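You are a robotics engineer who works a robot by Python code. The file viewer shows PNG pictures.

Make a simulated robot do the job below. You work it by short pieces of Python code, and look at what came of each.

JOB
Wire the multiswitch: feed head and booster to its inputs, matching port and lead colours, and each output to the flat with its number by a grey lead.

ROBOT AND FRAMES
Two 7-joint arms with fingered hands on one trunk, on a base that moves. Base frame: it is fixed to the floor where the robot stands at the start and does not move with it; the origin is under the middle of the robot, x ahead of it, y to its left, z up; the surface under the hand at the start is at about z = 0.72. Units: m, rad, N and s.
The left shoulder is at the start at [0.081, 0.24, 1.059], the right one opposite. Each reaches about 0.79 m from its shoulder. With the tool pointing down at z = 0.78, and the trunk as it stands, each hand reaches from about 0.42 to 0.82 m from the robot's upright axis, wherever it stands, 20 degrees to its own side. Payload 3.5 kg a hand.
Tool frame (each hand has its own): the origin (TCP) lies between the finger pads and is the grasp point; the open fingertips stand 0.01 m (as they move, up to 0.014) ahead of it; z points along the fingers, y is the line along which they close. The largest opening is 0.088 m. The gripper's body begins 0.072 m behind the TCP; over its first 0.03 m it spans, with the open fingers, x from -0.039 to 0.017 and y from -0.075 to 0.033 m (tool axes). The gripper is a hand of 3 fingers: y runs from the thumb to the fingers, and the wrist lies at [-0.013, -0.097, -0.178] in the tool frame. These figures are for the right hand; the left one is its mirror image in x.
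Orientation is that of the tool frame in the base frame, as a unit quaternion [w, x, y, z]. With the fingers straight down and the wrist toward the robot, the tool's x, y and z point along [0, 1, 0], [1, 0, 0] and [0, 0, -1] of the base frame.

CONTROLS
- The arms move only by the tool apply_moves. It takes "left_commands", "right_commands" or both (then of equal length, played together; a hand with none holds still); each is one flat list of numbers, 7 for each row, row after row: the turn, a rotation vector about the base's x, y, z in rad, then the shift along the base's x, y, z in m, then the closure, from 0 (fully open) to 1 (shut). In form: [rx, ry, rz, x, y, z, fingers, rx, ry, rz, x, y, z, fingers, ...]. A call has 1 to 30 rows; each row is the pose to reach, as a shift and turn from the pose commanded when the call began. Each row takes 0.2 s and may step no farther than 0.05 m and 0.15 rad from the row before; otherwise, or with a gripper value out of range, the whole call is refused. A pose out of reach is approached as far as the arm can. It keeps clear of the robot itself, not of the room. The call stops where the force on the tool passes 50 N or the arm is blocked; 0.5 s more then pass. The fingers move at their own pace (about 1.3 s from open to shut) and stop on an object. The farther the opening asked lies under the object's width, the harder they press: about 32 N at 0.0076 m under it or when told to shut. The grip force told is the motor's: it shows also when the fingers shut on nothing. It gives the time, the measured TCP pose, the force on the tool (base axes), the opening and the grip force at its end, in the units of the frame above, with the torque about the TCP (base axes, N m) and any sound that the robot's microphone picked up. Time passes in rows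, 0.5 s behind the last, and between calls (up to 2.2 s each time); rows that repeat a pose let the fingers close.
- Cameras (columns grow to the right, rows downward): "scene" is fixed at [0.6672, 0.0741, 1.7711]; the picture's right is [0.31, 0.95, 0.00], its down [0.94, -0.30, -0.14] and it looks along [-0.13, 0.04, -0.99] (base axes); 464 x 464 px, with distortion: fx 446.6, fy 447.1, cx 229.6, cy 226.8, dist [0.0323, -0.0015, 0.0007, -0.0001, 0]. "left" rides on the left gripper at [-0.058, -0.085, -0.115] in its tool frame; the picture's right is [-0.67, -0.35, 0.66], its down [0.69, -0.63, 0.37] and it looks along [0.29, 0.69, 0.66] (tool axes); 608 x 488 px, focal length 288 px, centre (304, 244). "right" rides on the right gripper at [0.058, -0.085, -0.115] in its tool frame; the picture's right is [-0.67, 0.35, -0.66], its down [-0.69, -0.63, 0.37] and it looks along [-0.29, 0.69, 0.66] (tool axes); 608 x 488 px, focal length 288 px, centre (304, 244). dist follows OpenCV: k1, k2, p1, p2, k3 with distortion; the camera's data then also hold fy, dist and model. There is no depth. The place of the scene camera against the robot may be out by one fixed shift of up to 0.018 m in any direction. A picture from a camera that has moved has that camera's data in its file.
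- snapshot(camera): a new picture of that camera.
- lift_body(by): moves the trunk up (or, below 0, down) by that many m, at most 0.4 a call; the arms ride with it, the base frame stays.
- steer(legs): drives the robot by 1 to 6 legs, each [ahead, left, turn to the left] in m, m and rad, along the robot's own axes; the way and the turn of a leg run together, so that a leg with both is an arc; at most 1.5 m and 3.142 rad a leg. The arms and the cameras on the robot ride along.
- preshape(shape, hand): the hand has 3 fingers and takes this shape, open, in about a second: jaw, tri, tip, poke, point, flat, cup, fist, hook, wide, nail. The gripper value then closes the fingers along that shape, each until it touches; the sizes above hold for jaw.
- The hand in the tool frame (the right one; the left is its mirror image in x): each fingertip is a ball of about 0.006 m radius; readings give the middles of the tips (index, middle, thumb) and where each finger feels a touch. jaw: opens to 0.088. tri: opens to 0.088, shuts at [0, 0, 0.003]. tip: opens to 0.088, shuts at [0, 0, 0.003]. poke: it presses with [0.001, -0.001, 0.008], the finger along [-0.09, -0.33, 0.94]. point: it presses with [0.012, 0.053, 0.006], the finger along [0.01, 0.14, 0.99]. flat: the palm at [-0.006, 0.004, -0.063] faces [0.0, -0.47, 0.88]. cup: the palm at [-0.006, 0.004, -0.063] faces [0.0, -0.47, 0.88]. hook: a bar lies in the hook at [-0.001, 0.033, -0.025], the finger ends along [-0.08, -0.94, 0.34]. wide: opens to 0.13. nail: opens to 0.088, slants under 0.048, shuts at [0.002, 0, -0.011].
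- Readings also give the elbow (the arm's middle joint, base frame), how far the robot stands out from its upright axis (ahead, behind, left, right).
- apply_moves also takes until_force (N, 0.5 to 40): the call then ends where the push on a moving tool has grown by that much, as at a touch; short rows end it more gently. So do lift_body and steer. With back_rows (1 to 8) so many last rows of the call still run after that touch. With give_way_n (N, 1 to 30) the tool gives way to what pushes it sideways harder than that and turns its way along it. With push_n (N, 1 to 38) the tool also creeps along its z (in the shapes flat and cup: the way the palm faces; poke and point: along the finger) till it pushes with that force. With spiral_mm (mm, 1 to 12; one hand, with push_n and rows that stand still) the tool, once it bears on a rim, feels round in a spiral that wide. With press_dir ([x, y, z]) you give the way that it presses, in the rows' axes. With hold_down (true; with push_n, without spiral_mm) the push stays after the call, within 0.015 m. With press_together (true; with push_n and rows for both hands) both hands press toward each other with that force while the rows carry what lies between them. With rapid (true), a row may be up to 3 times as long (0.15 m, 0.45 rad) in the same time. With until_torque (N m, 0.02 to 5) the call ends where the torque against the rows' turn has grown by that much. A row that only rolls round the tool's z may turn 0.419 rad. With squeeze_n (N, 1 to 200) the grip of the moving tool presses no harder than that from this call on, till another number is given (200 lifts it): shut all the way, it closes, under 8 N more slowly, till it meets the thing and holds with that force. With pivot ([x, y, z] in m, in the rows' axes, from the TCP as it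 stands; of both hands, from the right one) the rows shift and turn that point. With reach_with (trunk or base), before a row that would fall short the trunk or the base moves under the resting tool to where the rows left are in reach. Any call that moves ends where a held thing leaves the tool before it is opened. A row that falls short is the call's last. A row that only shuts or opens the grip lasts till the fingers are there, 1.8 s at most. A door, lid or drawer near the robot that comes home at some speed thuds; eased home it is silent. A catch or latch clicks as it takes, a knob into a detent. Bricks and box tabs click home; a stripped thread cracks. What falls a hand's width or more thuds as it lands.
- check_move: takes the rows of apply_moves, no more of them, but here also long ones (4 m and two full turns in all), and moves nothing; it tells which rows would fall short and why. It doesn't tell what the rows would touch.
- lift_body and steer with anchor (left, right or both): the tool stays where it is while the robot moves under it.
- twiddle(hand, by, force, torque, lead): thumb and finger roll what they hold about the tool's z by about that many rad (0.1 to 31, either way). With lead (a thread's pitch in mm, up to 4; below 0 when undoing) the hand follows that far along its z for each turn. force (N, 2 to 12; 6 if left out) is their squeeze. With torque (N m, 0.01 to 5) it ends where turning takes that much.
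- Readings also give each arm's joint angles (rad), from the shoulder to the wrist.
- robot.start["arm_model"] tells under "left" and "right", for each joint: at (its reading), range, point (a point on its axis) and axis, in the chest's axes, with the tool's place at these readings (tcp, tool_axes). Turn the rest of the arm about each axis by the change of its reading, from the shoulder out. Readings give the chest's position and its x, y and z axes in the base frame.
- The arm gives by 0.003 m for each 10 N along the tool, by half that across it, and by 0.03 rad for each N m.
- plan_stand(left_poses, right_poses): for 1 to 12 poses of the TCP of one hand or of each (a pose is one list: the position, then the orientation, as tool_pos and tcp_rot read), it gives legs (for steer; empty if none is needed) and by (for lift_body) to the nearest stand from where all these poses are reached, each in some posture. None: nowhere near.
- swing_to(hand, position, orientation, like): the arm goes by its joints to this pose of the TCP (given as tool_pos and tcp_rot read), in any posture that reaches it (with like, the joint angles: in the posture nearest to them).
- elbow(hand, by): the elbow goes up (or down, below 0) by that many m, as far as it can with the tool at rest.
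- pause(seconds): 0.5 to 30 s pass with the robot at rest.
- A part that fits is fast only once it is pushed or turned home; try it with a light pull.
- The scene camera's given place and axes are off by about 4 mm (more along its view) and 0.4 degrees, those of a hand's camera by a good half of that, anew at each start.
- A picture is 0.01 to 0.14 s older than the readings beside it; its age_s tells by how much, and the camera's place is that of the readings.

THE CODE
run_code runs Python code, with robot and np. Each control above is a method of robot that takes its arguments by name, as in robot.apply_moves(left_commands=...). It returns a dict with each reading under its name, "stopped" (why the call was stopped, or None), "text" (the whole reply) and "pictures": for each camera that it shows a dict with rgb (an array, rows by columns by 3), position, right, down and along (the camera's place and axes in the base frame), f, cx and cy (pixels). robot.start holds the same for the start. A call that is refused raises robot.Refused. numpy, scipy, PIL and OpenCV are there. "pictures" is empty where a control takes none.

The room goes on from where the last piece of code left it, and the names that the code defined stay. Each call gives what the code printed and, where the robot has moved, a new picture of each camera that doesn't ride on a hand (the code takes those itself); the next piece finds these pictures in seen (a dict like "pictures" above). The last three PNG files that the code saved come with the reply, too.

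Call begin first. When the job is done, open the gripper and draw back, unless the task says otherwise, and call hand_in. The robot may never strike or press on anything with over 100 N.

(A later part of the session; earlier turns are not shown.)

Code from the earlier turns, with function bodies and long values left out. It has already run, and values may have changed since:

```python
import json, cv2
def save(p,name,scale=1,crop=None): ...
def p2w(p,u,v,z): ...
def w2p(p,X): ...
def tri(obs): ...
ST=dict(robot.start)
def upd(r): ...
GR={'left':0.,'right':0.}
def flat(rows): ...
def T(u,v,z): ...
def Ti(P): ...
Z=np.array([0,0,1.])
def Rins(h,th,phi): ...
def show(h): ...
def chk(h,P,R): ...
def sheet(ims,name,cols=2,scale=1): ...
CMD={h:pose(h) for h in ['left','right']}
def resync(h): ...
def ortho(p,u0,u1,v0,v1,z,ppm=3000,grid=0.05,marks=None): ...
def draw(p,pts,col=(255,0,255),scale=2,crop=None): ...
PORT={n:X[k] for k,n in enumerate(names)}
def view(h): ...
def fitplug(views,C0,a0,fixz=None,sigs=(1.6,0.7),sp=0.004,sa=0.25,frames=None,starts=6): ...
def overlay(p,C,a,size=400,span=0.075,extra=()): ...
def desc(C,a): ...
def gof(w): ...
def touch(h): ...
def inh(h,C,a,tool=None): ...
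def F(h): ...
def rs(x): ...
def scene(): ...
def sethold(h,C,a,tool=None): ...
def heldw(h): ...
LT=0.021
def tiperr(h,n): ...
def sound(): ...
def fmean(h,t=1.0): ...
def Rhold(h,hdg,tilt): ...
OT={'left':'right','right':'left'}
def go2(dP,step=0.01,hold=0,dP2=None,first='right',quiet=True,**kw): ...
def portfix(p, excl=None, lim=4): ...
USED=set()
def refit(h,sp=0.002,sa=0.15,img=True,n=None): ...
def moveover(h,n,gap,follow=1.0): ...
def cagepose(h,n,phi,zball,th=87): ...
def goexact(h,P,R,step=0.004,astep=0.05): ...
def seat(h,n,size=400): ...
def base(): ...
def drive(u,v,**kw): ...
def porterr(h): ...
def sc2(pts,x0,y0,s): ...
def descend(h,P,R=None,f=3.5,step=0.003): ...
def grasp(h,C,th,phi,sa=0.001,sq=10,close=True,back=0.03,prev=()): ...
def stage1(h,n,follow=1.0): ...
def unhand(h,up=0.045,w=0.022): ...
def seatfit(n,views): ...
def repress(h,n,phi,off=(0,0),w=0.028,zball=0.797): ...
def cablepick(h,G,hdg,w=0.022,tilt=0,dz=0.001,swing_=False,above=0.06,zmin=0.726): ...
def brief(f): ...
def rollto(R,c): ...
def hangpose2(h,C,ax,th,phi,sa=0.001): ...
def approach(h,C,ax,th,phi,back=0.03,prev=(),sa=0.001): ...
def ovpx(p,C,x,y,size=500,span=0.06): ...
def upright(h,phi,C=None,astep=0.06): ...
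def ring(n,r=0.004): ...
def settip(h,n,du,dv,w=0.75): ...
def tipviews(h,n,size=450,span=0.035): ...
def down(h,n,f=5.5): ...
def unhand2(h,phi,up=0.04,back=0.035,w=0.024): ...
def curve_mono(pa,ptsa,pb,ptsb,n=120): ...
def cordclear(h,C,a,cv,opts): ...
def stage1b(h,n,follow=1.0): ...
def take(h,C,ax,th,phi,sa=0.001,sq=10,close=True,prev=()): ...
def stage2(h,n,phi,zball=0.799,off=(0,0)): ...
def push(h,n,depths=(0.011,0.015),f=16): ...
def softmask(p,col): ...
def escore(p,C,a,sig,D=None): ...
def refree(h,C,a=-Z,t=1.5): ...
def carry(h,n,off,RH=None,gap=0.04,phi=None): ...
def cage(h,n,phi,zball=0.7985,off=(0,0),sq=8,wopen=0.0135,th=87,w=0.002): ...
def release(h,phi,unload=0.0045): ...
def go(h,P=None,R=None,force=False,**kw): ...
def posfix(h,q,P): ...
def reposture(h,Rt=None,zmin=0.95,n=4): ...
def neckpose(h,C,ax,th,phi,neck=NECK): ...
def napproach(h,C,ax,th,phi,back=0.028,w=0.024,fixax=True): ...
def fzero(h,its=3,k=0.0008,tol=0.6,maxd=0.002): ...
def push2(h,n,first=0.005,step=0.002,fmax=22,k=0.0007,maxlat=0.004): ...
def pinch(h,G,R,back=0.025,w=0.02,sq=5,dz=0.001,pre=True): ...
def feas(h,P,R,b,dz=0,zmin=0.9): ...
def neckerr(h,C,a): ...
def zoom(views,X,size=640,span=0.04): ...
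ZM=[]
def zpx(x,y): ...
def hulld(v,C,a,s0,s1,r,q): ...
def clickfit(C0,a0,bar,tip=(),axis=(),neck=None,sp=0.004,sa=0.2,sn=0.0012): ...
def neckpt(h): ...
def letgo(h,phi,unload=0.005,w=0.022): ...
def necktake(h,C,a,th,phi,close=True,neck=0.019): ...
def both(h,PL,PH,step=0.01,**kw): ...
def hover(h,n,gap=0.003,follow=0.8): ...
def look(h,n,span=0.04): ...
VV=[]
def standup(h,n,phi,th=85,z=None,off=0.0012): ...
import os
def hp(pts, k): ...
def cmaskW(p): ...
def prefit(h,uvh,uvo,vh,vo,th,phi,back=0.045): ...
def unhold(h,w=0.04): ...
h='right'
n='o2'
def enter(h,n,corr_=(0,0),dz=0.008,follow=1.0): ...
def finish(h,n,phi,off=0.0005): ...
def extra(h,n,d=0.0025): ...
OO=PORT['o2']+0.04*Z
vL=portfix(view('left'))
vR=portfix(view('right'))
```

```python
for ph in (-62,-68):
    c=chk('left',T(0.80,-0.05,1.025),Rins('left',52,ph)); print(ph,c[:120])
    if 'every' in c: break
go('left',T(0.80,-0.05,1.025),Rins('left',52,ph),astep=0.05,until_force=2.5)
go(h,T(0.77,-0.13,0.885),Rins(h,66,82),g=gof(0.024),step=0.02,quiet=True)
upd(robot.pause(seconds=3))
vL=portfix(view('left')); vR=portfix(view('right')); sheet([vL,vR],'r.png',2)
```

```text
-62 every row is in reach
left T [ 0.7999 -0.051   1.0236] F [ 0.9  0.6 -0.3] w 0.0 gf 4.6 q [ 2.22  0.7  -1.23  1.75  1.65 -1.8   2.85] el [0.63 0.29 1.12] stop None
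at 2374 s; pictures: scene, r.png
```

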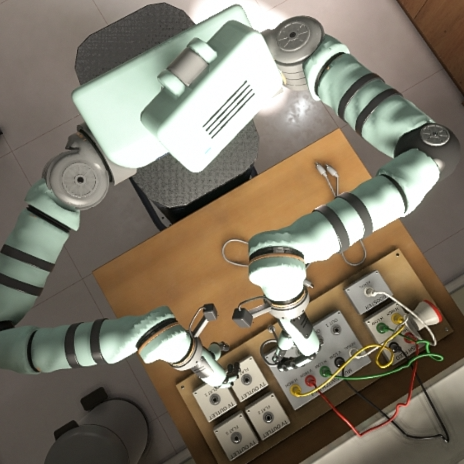

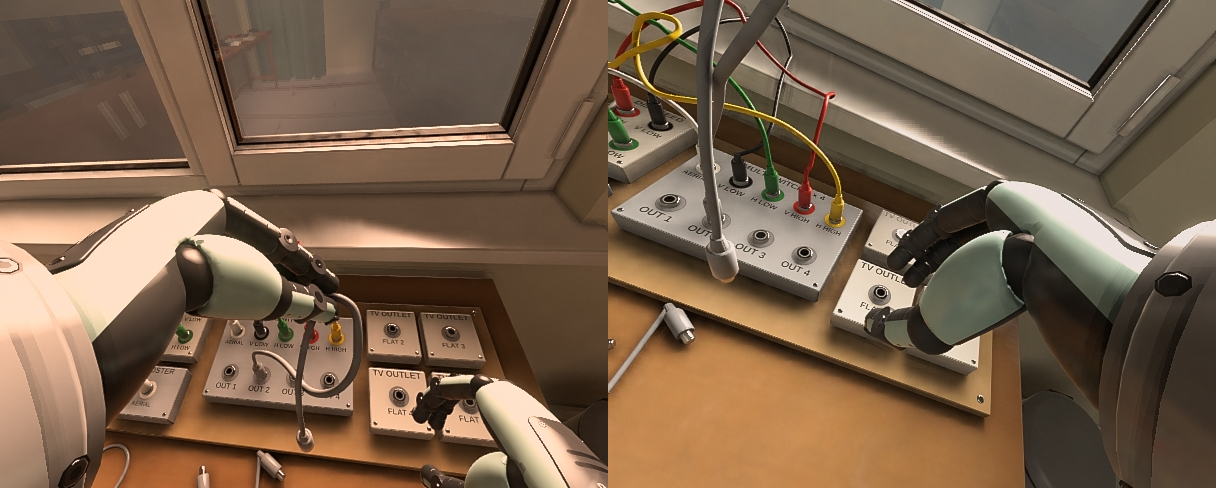

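```python
def prefit(h,uvh,uvo,vh,vo,th,phi,back=0.04):
    X,r=tri([(vh,*uvh),(vo,*uvo)]); print(Ti(X),r)
    P,R,d=neckpose(h,X,-Z,th,phi)
    go(h,P-back*d,R,g=gof(0.024),step=0.02,quiet=True)
    upd(robot.pause(seconds=2.5))
    v2=portfix(view(h)); v3=portfix(view(OT[h])); print(v2.get('nfix'),v3.get('nfix'))
    C,a,sc=fitplug([v2,v3],X,-Z,starts=6,sp=0.004,sa=0.1); print(desc(C,a),round(sc,1))
    sheet([overlay(v,C,a,420,0.06) for v in (vh,v2,v3)],'r.png',3); ZM[:]=[(v,C.copy(),420,0.06) for v in (vh,v2,v3)]
    return C,a
C,a=prefit(h,(722-608,259),(305,437),vR,vL,72,82)
```

```text
[ 0.7719 -0.0299  0.8482] [[1.4, -0.4], [-0.6, 0.7]]
3 5
C [ 0.7703 -0.0306  0.8492] head 22.6 pitch -88.1 6.4
at 2377 s; pictures: scene, r.png
```

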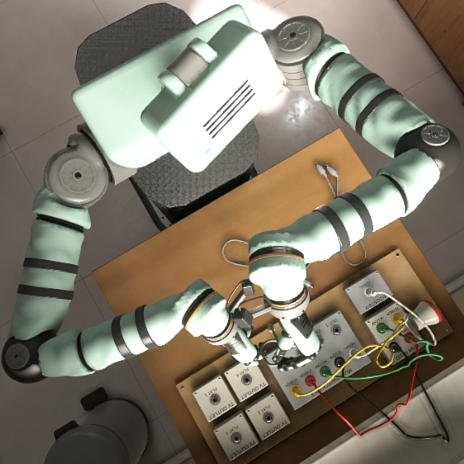

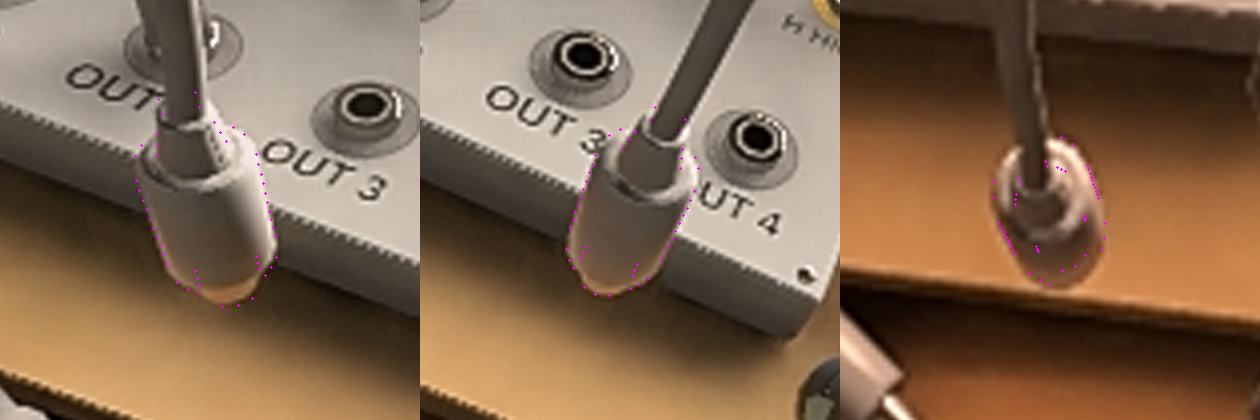

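```python
r=necktake(h,C,-Z,72,82)
if r is not None:
    import shutil; shutil.copy('r.png','t.png'); os.remove('r.png')
    n='f2'
    both(h,T(0.84,-0.125,0.865),T(0.84,-0.07,1.005),step=0.01,until_force=2.5)
    go('left',None,Rins('left',45,-78),astep=0.06,quiet=True)
    both(h,T(0.905,-0.13,0.83),T(0.90,-0.06,0.96),step=0.008,until_force=2.5,hold=2)
    upd(robot.pause(seconds=1.5))
    print(F('left'),F('right'),touch(h),ST[h+'_finger_force'])
    va=portfix(view(h)); vb=portfix(view(OT[h])); sheet([va,vb],'h.png',2)
    zoom([va,vb],neckpt(h)-0.022*Z,span=0.05)
```

```text
moved [ 0.4 -0.2 -0.9] neck err (tool) [-1.1 -0.1  0.6] 4.8
0.0034 5.0 [[0.0029, 0.0055, 0.0039], [-0.0046, 0.0062, 0.0046], [-0.0003, 0.0001, 0.0035]] [[0.0069, 0.0064, 0.0029], [-0.0077, 0.0072, 0.0029], [-0.0003, -0.0055, 0.0017]]
[-0.2 -0.8  0.9] [-0.3 -0.1  0.3] [[0.0028, 0.0047, 0.0024], [-0.0041, 0.0061, 0.0079], [0.0001, -0.001, 0.0036]] 0.9
at 2397 s; pictures: scene, t.png, h.png, z.png
```

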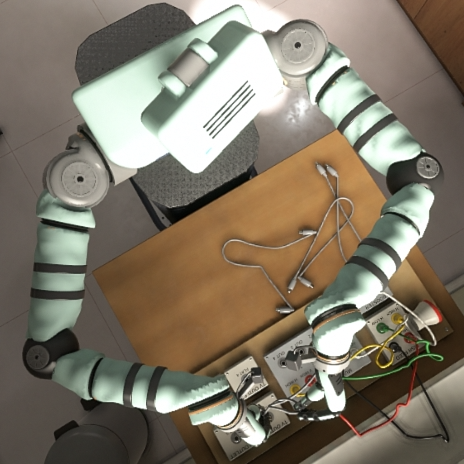

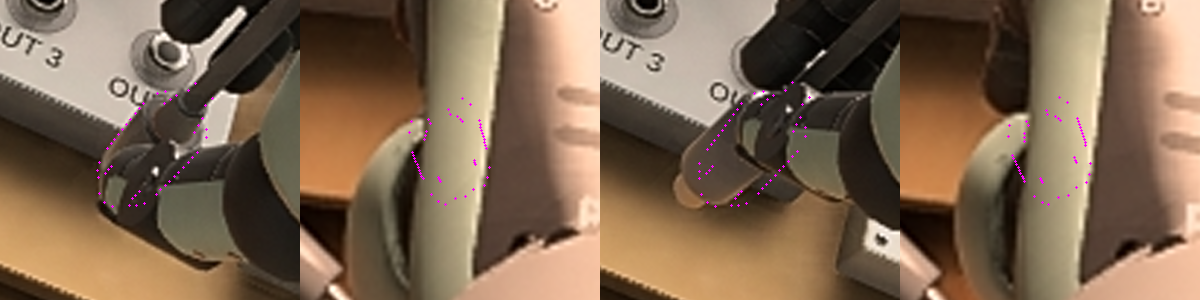

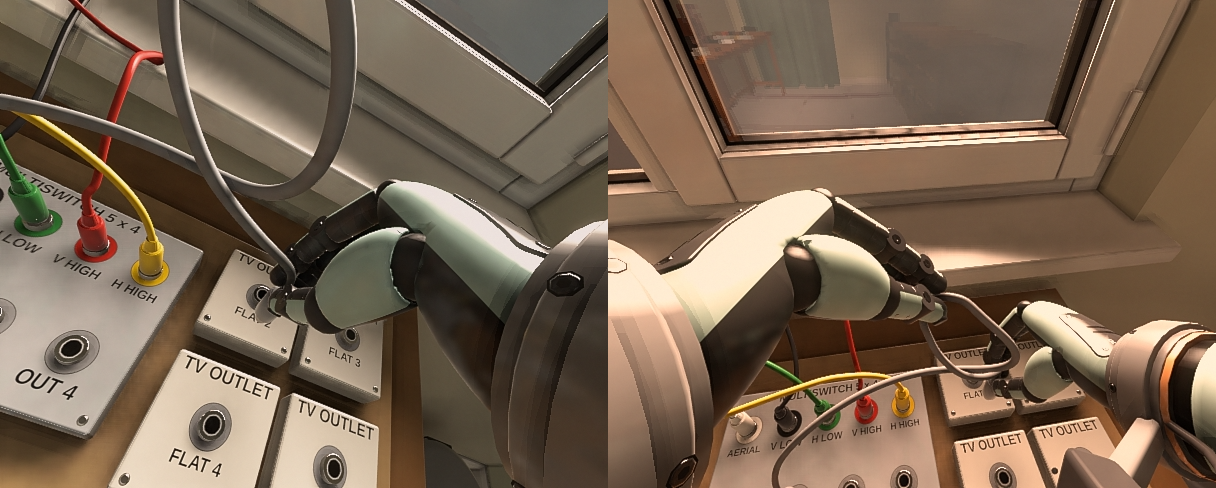

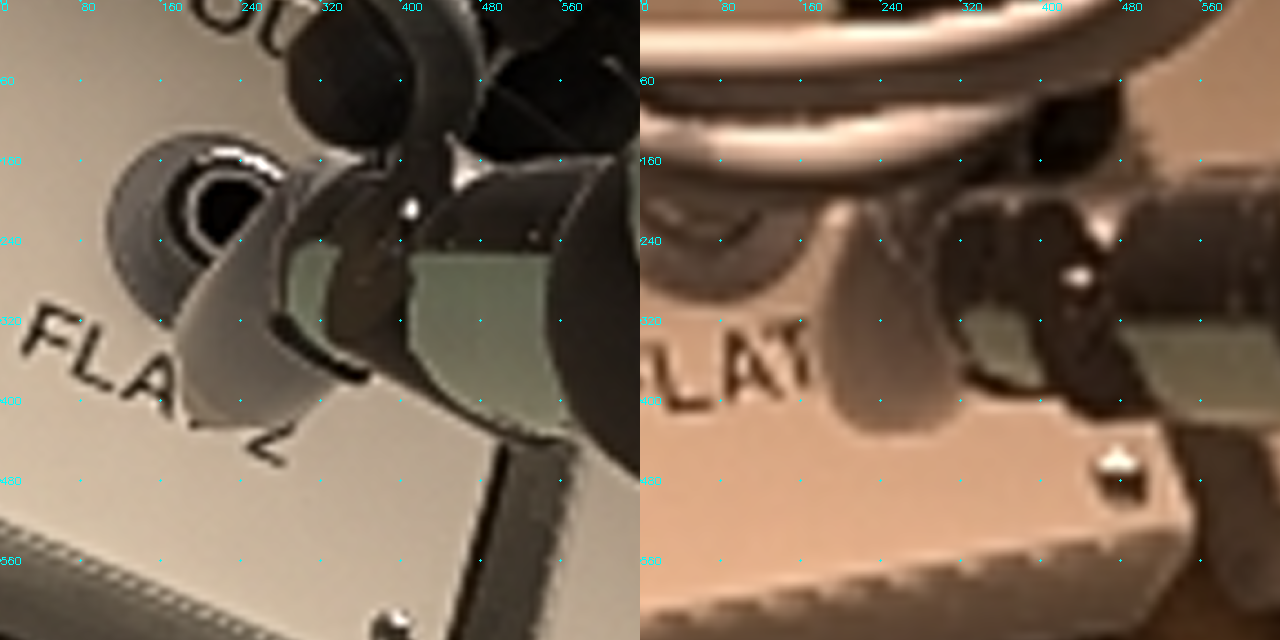

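```python
def fitgo(h,n,bar,tip=(),axis=(),gap=0.004,follow=0.9,sa=0.2):
    C3,a3=clickfit(neckpt(h)-0.02*Z,-Z,bar,tip=tip,axis=axis,sa=sa,sp=0.003)
    print(inh(h,C3,a3),np.round(Ti(C3-0.018*a3-neckpt(h))*1000,1))
    sethold(h,C3,a3)
    hover(h,n,gap,follow=follow)
    C,a=heldw(h); sheet([overlay(v,C,a,400,0.05) for v in VV],'r.png',2)
fitgo(h,n,[(290,172),(250,222),(210,268),(180,305),(175,350),(195,400),(240,425),(285,420),(315,398),(340,378),(828,220),(820,280),(818,345),(830,400),(860,430),(905,433),(945,420),(965,395)],tip=[(178,400),(192,420)])
```

```text
C [ 0.9086 -0.1305  0.8028] head 102.6 pitch -87.8 rms 1.24 tip sd [0.6 0.3 1.1]
inhand c [-5.9  5.8 27.8] th 74.0 yaw -0.9 [ 4.6  0.5 -8.3]
(array([0.6, 2.1, 5.8]), 2.2) [-0.3 -0.5 -0.6] [-0.7  0.4  0.6] [[0.0032, 0.0051, 0.0026], [-0.004, 0.0062, 0.0073], [0.0002, -0.0005, 0.0035]]
at 2400 s; pictures: scene, z.png, r.png
```

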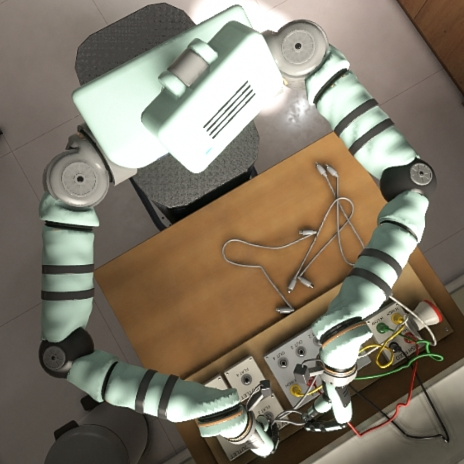

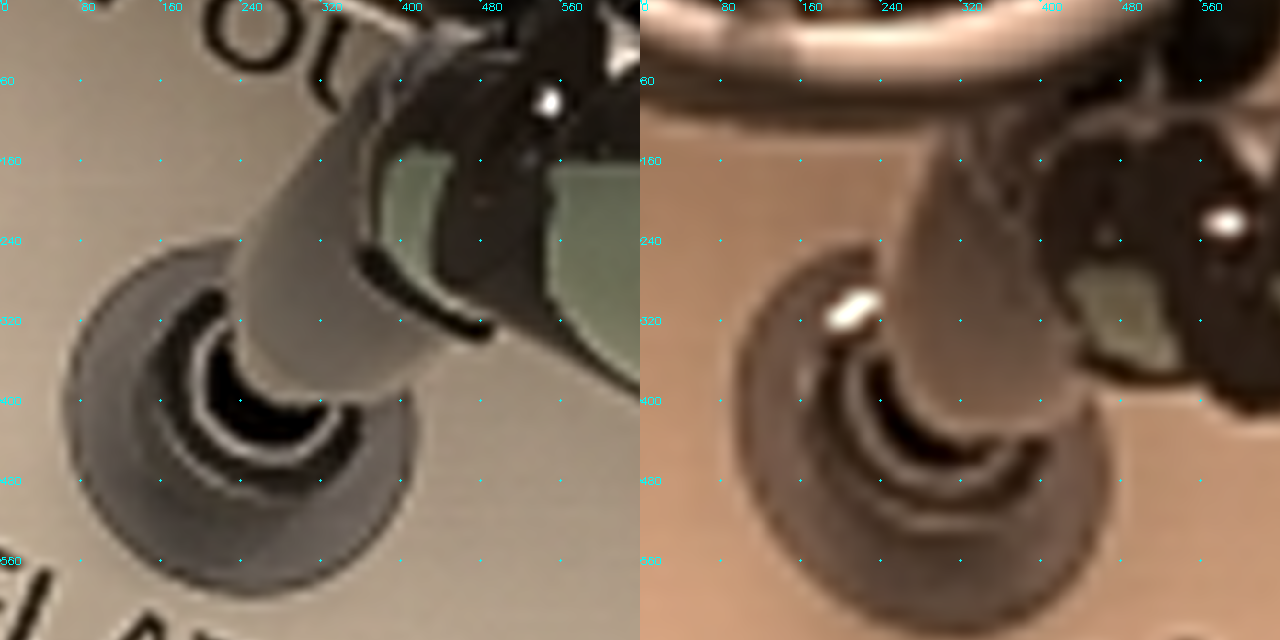

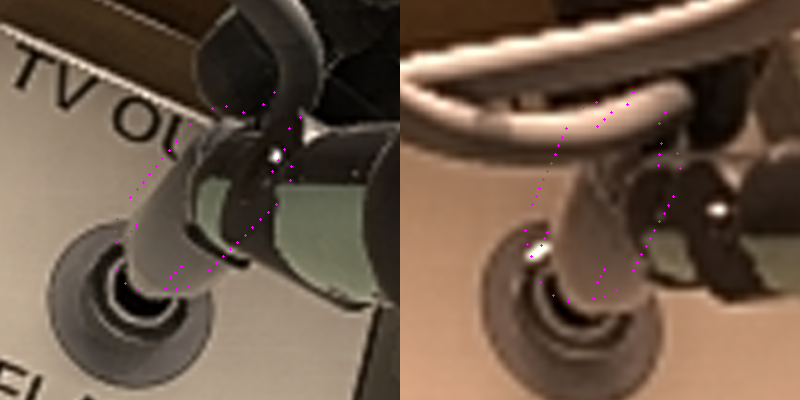

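```python
def refit2(h,n,bar,tip=(),axis=()):
    C,a=heldw(h); C3,a3=clickfit(C,a,bar,tip=tip,axis=axis,sa=0.12,sp=0.003)
    e=Ti(C3+LT*a3-PORT[n])*1000; print('tip',np.round(e,1),inh(h,C3,a3),np.round(Ti(C3-0.018*a3-neckpt(h))*1000,1)); sethold(h,C3,a3); return e
e=refit2(h,n,[(365,82),(315,145),(260,205),(230,260),(230,310),(330,405),(375,402),(415,372),(445,345),(935,135),(905,200),(887,270),(887,335),(905,385),(945,425),(1000,436),(1050,428),(1080,395)],tip=[(236,345),(248,378),(280,402),(312,405)])
C,a=heldw(h); sheet([overlay(v,C,a,500,0.05) for v in VV],'r.png',2)
```

```text
C [ 0.9335 -0.1275  0.7936] head 16.5 pitch -86.5 rms 1.08 tip sd [0.7 0.2 1.2]
tip [-2.2  1.1 11.5] inhand c [-5.2  1.7 22. ] th 73.3 yaw 3.1 [-0.8  0.3 -2.6]
at 2400 s; pictures: r.png
```

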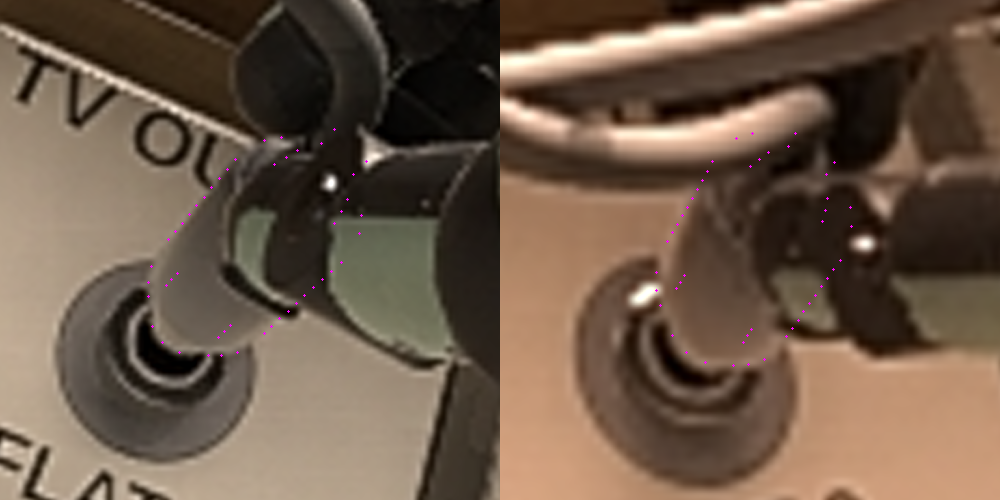

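```python
hover(h,n,0.003,follow=1.0)
```

```text
(array([0.9, 0.1, 2.5]), 3.5) [-0.4 -0.2  1.3] [ 0.3 -0.5 -0.4] [[0.0029, 0.0048, 0.003], [-0.0039, 0.0053, 0.0081], [0.0005, -0.0004, 0.0041]]
at 2402 s; pictures: scene, z.png
```

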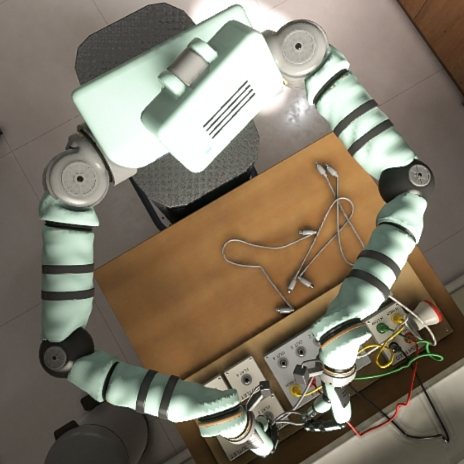

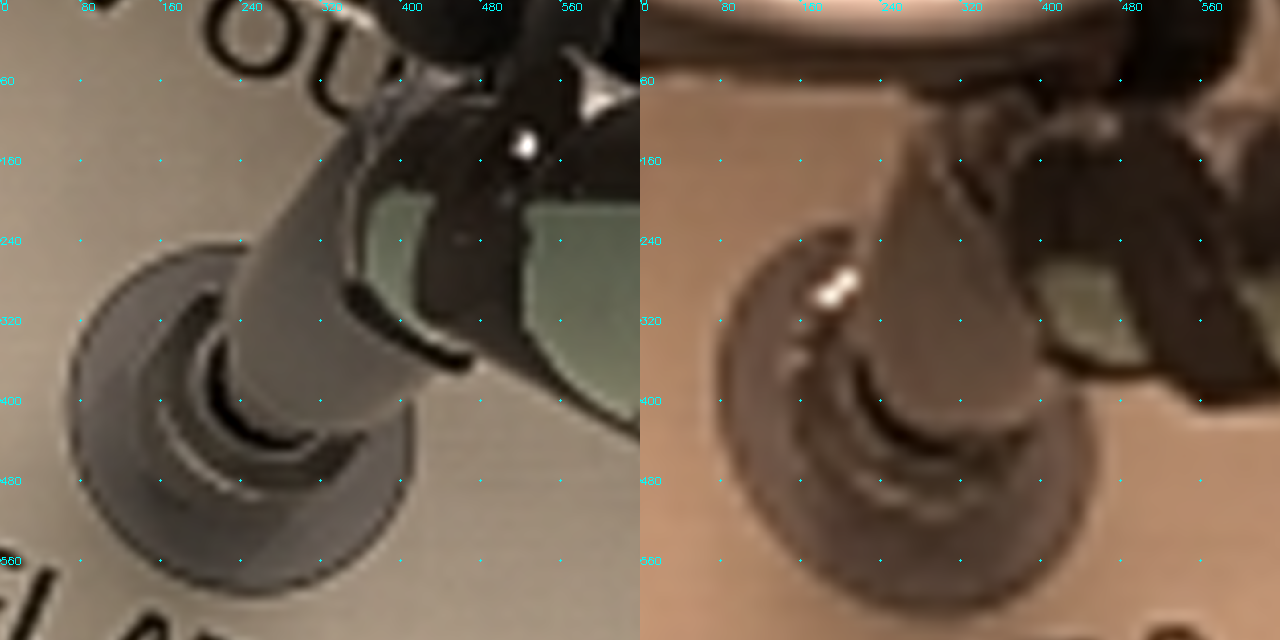

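```python
enter(h,n,(0.1,0.3),dz=0.006)
```

```text
right T [ 0.934  -0.1315  0.8031] F [ 0.1 -0.2  0.5] w 0.0018 gf 0.7 q [ 1.51  0.97 -0.99  1.47  1.36 -1.23  1.47] el [ 0.6  -0.37  0.95] stop stopped in row 6 (right hand): the force on the tool changed by as much as was asked; the commanded pose now lies on the row's line, as far along as the tool got
(array([ 0.4, -1.2, -1.5]), 3.5) [] [-1.2 -2.4 39.8] [-0.8 -0.4  0.6] [[0.0029, 0.0043, 0.0029], [-0.0051, 0.006, 0.0078], [-0.0002, -0.0004, 0.0028]]
at 2405 s; pictures: scene, z.png
```

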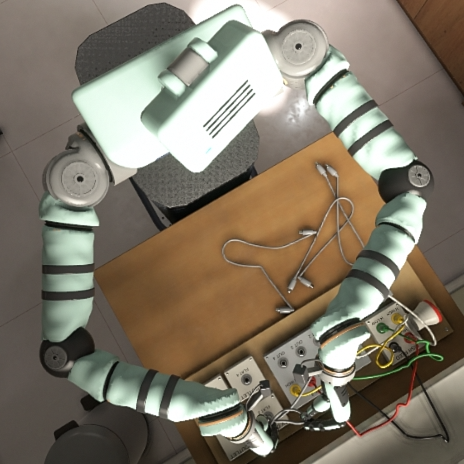

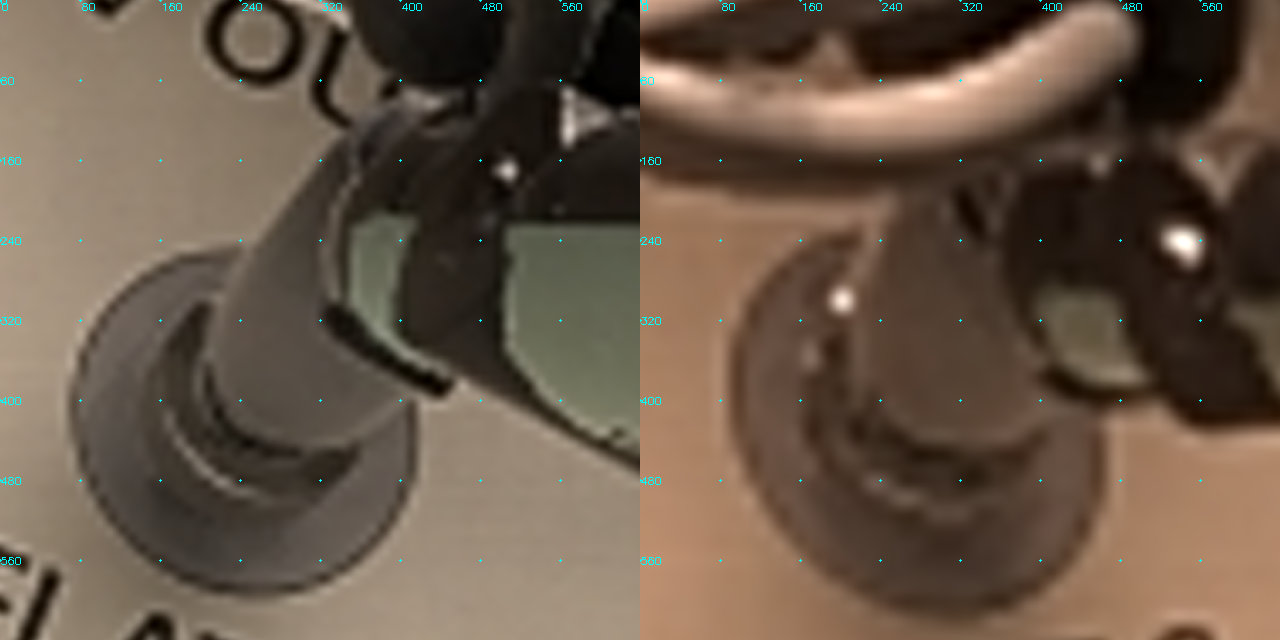

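```python
ok=finish(h,n,82)
if ok: extra(h,n,0.002)
```

```text
neck [-1.2 -2.5 39.8]
neck [-0.3  3.1 40.5] [-0.5  1.2  0.2] [[0.0029, 0.0028, 0.0034], [-0.0034, 0.0046, 0.0062], [-0.0005, -0.0009, 0.0035]] 0.1
z 0.7988 [ 0.7 -0.8  6.8] [] None [-, [-0.0052, 0.0053, 0.0078], [-0.0003, -0.0027, 0.004]]
z 0.7985 [ 0.5 -0.2  8.1] [] None [-, [-0.005, 0.0052, 0.0085], [-0.0001, -0.003, 0.004]]
z 0.7990 [ 1.  -0.9 10.7] [] None [-, [-0.0048, 0.0042, 0.008], [0.0001, -0.003, 0.0049]]
z 0.7950 [ 0.6 -1.   9.4] [] None [-, [-0.0049, 0.0042, 0.008], [-0.0004, -0.0033, 0.0043]]
z 0.7941 [ 1.1 -1.1  9.4] ['heard: snap'] None [-, [-0.0049, 0.0043, 0.0079], [0.0, -0.0034, 0.0049]]
True [-1.2  2.9 30.3]
extra [-0.8 -3.  12.7] [-3.3  1.9 29. ] []
at 2416 s; pictures: scene, z.png
```

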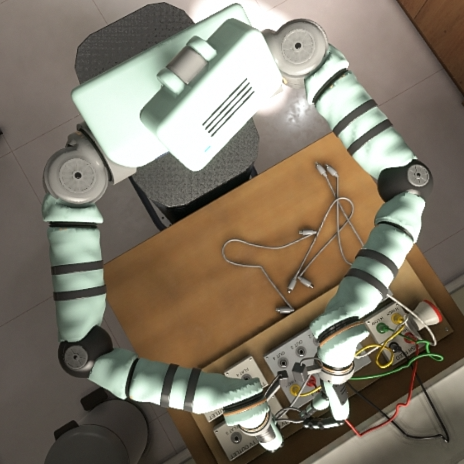

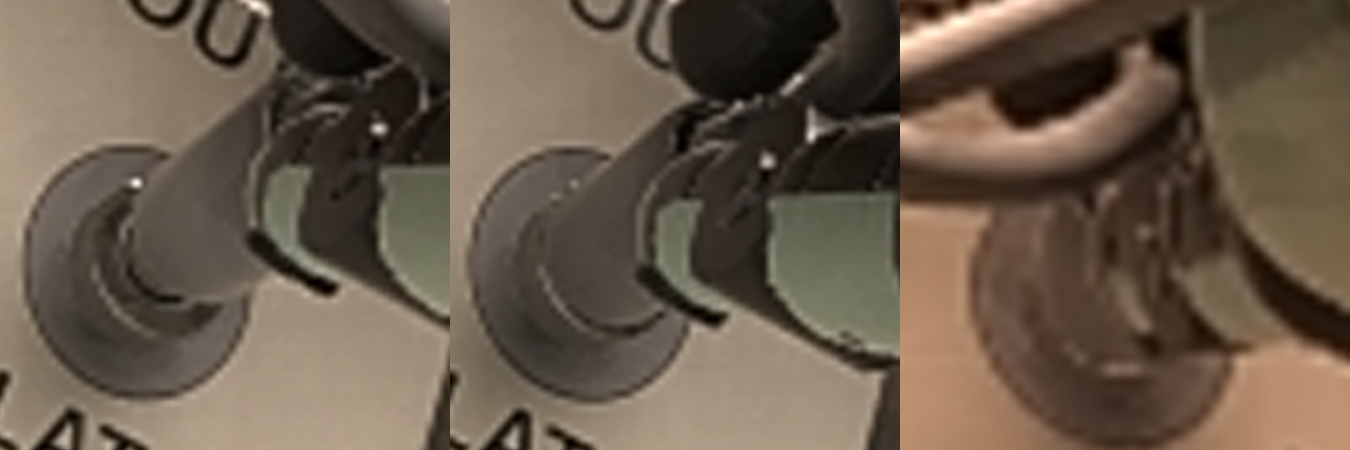

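```python
letgo(h,82,unload=0.007)
r=go(h,CMD[h][0]+T(-0.03,-0.04,0.02),step=0.008,quiet=True,until_force=3)
go(h,T(0.80,-0.24,0.90),Rins(h,55,70),step=0.02,quiet=True)
for P,R in [(T(0.98,-0.06,0.91),Rins('left',45,-72)),(T(1.02,-0.06,0.885),Rins('left',45,-68))]:
    c=chk('left',P,R); print(np.linalg.norm(P-OO),np.linalg.norm(P-PORT['f2']-0.04*Z),c[:100])
    if 'every' not in c: break
    r=go('left',P,R,step=0.007,astep=0.05,until_force=2.5,quiet=True)
    if r['stopped']: break
show('left')
sheet([view('left'),view('right')],'r.png',2)
```

```text
letgo None [-0.4  0.4 -0.4] [-0.4  0.1  0.4] None []
0.19839922268926957 0.13558270627119778 every row is in reach
0.21467694802984 0.1364282361981152 every row is in reach
left T [ 1.0214 -0.0589  0.8857] F [ 0.2  0.4 -0.1] w 0.0 gf 5.0 q [ 1.89  0.3  -1.1   0.67  1.16 -0.89  1.83] el [0.65 0.2  0.99] stop None
at 2432 s; pictures: scene, r.png
```

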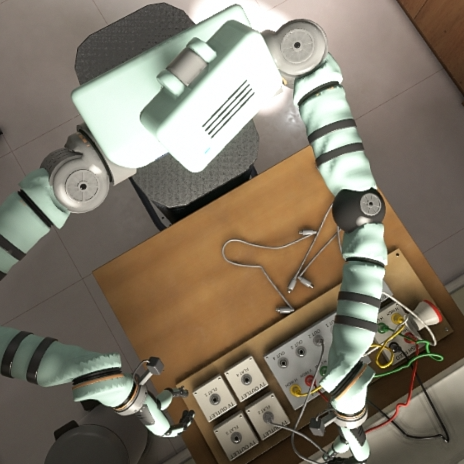

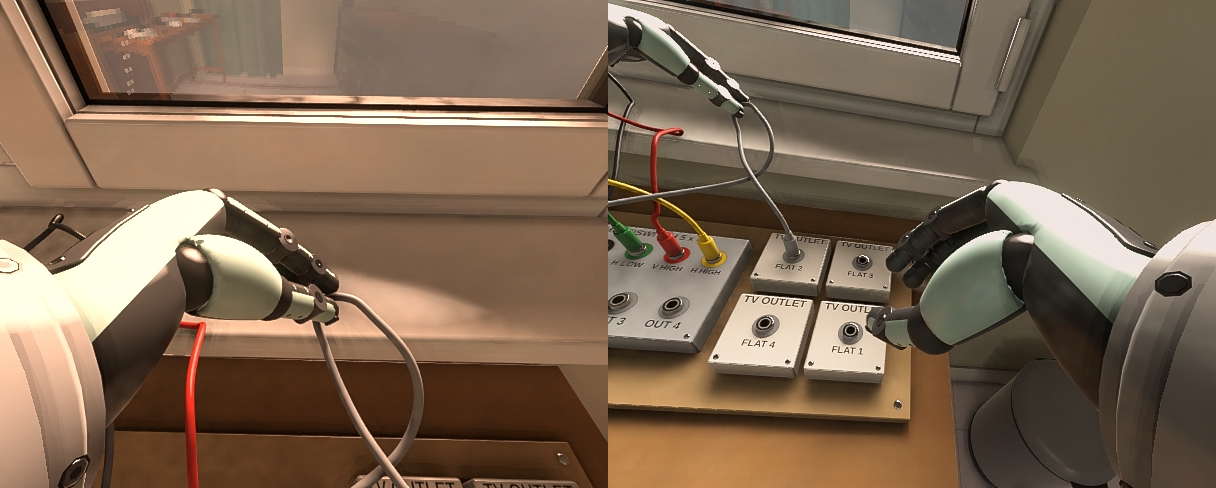

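```python
go('left',T(1.035,-0.07,0.865),step=0.006,until_force=2.5,quiet=True)
unhold('left',0.035)
```

```text
REFUSED left hand would fall short: row 8 (row 8: the arm is stretched; short by 0.004 m and 0.0 rad; the last pose is in reach with the trunk moved by -0.05 m; with reach_with the robot looks for a place from which the rows are in reach)
Traceback (most recent call last):
  File "code423", line 1, in <module>
    go('left',T(1.035,-0.07,0.865),step=0.006,until_force=2.5,quiet=True)
    ~~^^^^^^^^^^^^^^^^^^^^^^^^^^^^^^^^^^^^^^^^^^^^^^^^^^^^^^^^^^^^^^^^^^^
  File "code251", line 6, in go
    if 'every row' not in c: print('REFUSED',c); raise RuntimeError('short')
                                                 ^^^^^^^^^^^^^^^^^^^^^^^^^^^
RuntimeError: short
at 2432 s; pictures: scene
```

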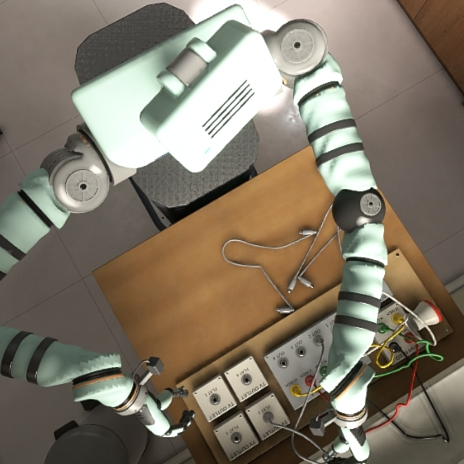

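```python
go('left',T(1.023,-0.06,0.865),step=0.006,until_force=2.5,quiet=True)
unhold('left',0.035)
```

```text
[ 0.5  0.6 -0.6] None
[0.4 0.  0.1] None
at 2441 s; pictures: scene, r.png
```

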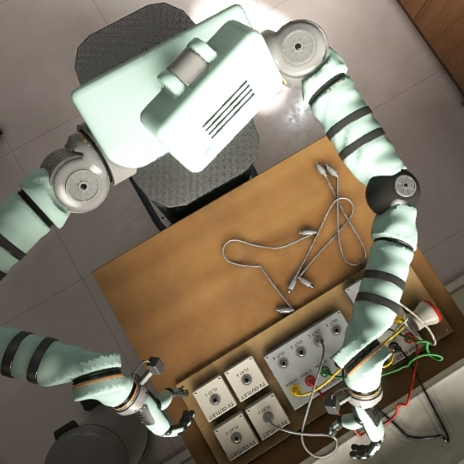

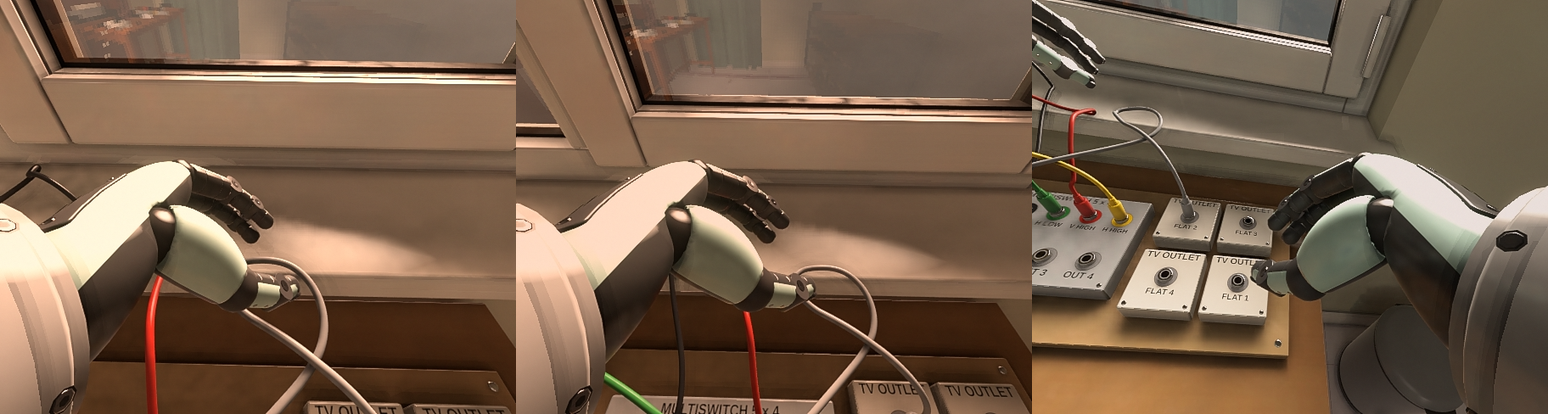

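```python
def survey(PL,PR,phL=-110,phR=100):
    go('right',T(*PR),Rins('right',92,phR),step=0.025,quiet=True)
    go('left',T(*PL),Rins('left',92,phL),step=0.025,quiet=True)
    return portfix(view('left')),portfix(view('right')),scene()
go('left',T(0.95,0.0,0.98),step=0.02,quiet=True)
go('left',T(0.77,0.17,0.96),Rins('left',80,-95),step=0.025,quiet=True)
go('right',T(0.78,-0.17,0.93),Rins('right',80,85),step=0.025,quiet=True)
upd(robot.lift_body(by=0.06)); resync('left'); resync('right')
drive(0.12,0.05)
vL,vR,vS=survey((0.62,0.13,0.84),(0.62,-0.10,0.84))
sheet([vL,vR],'r.png',2,1.25)
save(ortho(vS,0.45,0.80,-0.15,0.37,0.724,ppm=1800),'o.png')
```

```text
base [0.1191 0.0523 0.218 ] None
at 2461 s; pictures: scene, r.png, o.png
```

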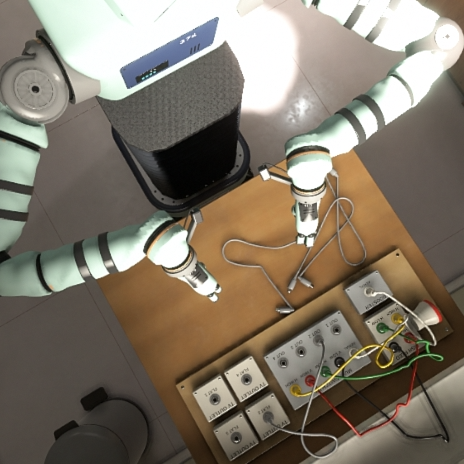

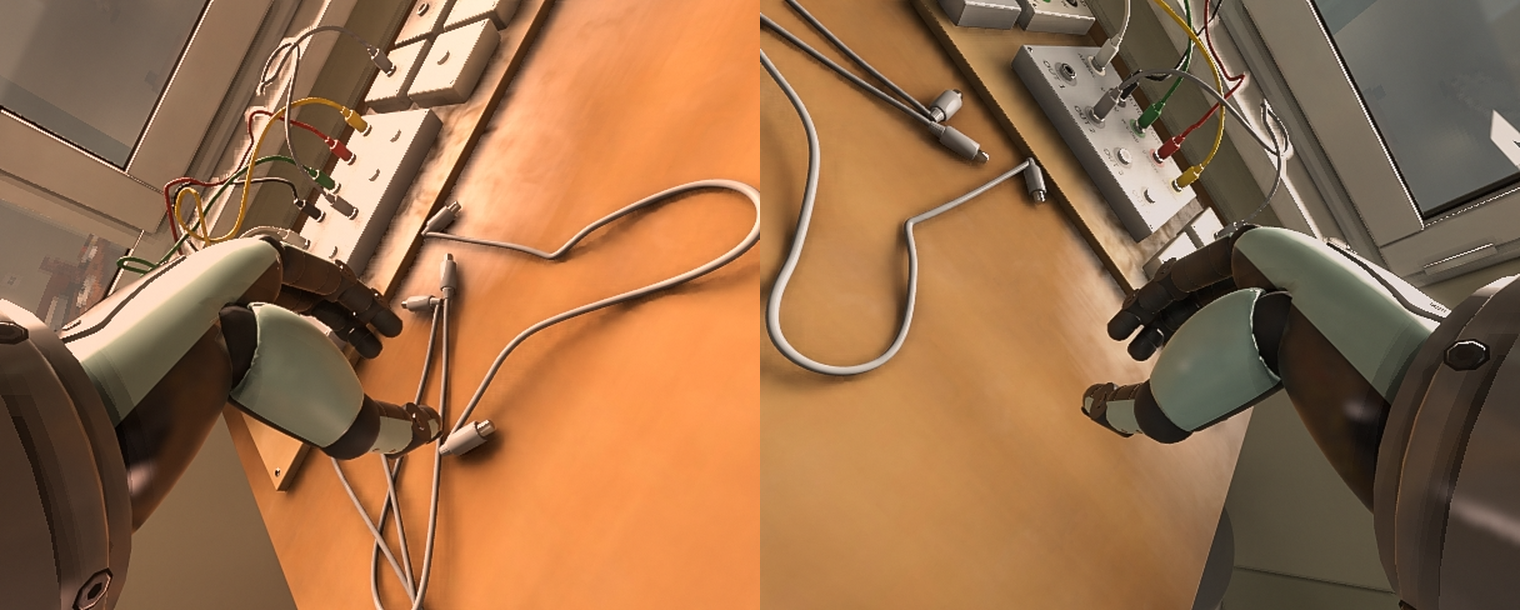

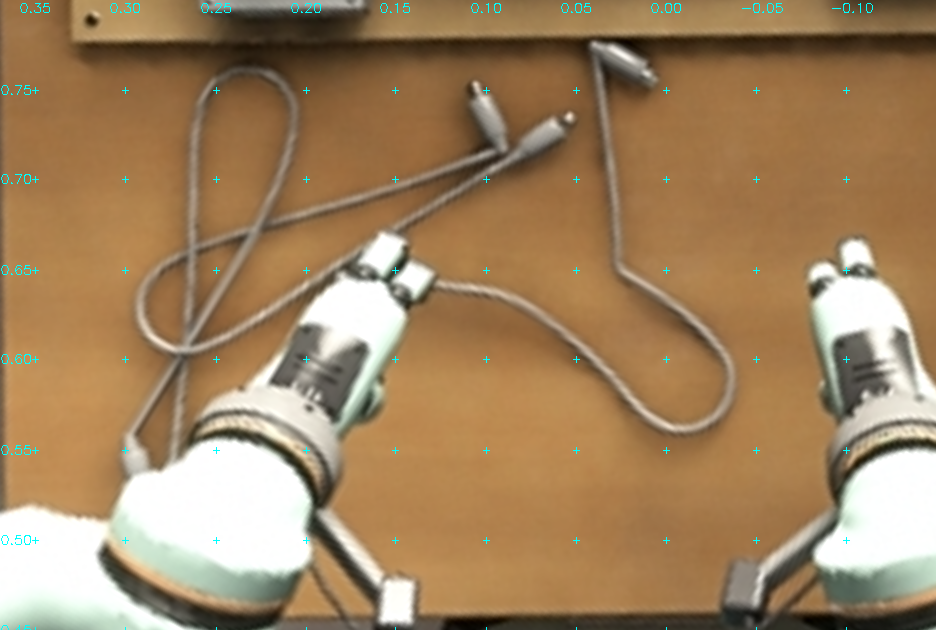

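```python
pa=sc2([(428,235),(490,244),(554,256),(580,233),(615,214),(655,197),(700,184),(735,185),(757,203),(755,235),(730,258),(690,275),(640,293),(590,307),(545,322),(515,342),(490,375)],0,0,1.25)
pb=sc2([(x-760,y) for x,y in [(1028,162),(970,195),(910,222),(913,260),(911,300),(903,335),(880,360),(845,372),(810,365),(782,345),(773,315),(780,285),(797,250),(808,205),(814,160),(808,120),(790,90),(762,55)]],0,0,1.25)
cvB=curve_mono(vL,pa,vR,pb)
sheet([draw(vS,cvB,scale=5,crop=(210,200,330,330))],'r.png',1)
```

```text
0 [0.7697 0.0396 0.7274] s 0.000 e 1.1
1 [0.703  0.0307 0.724 ] s 0.067 e 0.9
2 [0.6528 0.0251 0.7199] s 0.118 e 0.6
3 [0.6394 0.0094 0.7298] s 0.141 e 0.7
4 [ 0.6269 -0.0078  0.7278] s 0.162 e 0.9
5 [ 0.6129 -0.0225  0.7265] s 0.183 e 1.9
6 [ 0.5955 -0.0335  0.7253] s 0.203 e 1.3
7 [ 0.5813 -0.0339  0.7264] s 0.217 e 1.2
8 [ 0.5689 -0.0252  0.7264] s 0.233 e 0.9
9 [ 0.5626 -0.0074  0.7293] s 0.252 e 0.3
10 [0.5674 0.0039 0.7238] s 0.265 e 0.3
11 [0.5776 0.0175 0.725 ] s 0.282 e 0.9
12 [0.5949 0.0333 0.7222] s 0.306 e 2.0
13 [0.6118 0.0515 0.7276] s 0.331 e 0.3
14 [0.6274 0.0711 0.7338] s 0.357 e 1.2
15 [0.6379 0.0905 0.7335] s 0.379 e 1.6
16 [0.6465 0.1179 0.7253] s 0.409 e 0.5
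at 2461 s; pictures: r.png
```

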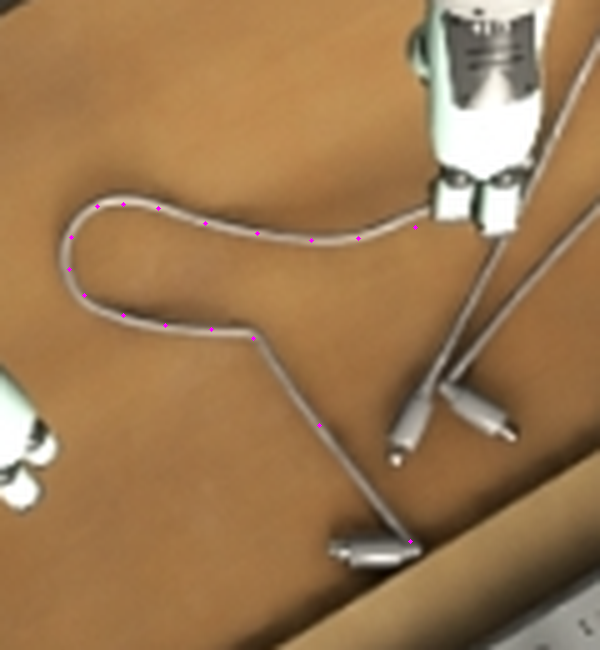

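```python
go('right',T(0.64,-0.16,0.80),Rins('right',70,100),step=0.025,quiet=True)
G=T(0.627,-0.008,0.728); R=Rins('left',90,-130)
go('left',G+0.035*Z,R,g=gof(0.02),step=0.02,quiet=True,hold=2)
v1=view('left'); v2=view('right')
pts=[p2w(vS,*w2p(vS,X),z) for X in cvB[3:6] for z in (0.7225,0.7275,0.7325)]
ims=[overlay(v,G,None,600,0.1,pts) for v in (v1,v2)]; sheet(ims,'r.png',2); ZM[:]=[(v,G.copy(),600,0.1) for v in (v1,v2)]
```

```text
at 2466 s; pictures: scene, r.png
```

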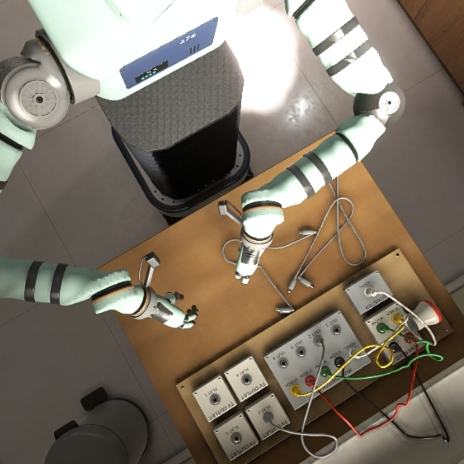

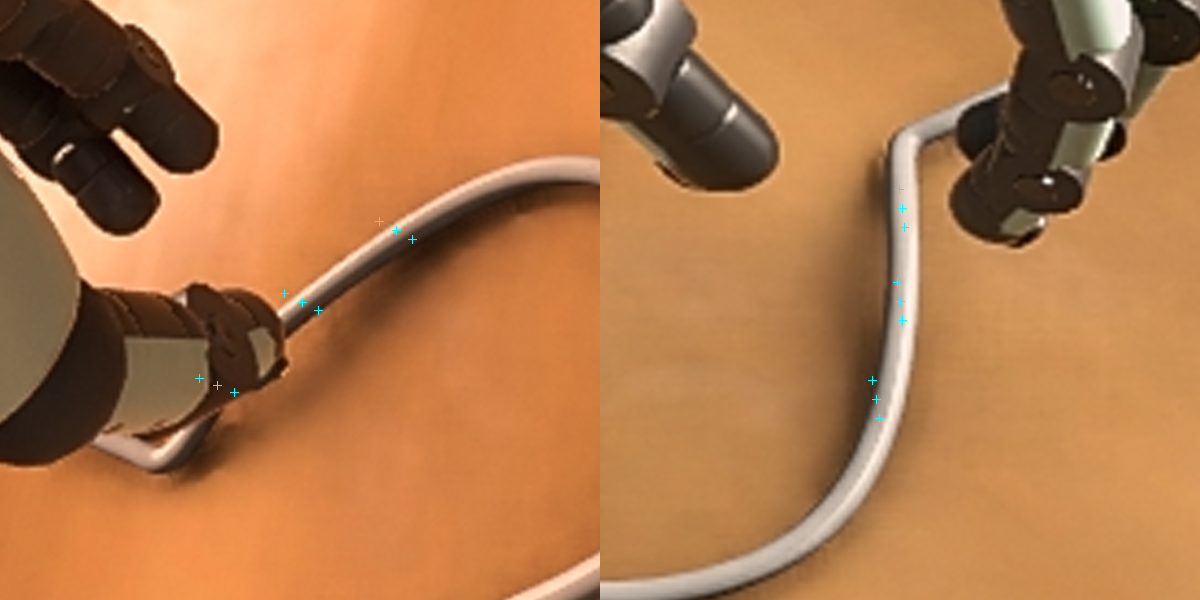

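```python
G=T(0.6265,-0.008,0.7295)
v0=pinch('left',G,R,back=0.012,dz=0.001); v1=view('left')
r=go('left',CMD['left'][0]+0.05*Z,step=0.006,until_force=3)
v2=view('left'); v3=view('right')
sheet([overlay(v0,G,None,400,0.09,[G]),overlay(v1,G,None,400,0.09,[G]),cv2.resize(v2['rgb'],(500,400))],'r.png',3)
```

```text
left T [ 0.6263 -0.0091  0.7306] F [-0.3 -1.3  2.5] w 0.0 gf 5.2 q [ 1.35  0.52 -1.36  1.67  0.97 -1.15  1.26] el [0.49 0.34 0.96] stop None
[-, [0.0114, 0.0021, 0.0111], -] [[-0.008, 0.0027, 0.0034], [0.0065, 0.0035, 0.0048], [0.0005, -0.0092, 0.0035]]
left T [ 0.6273 -0.0085  0.7809] F [-0.9 -0.6  0.4] w 0.0 gf 4.2 q [ 1.43  0.57 -1.32  1.76  1.1  -1.24  1.3 ] el [0.51 0.35 0.99] stop None
at 2473 s; pictures: scene, r.png
```

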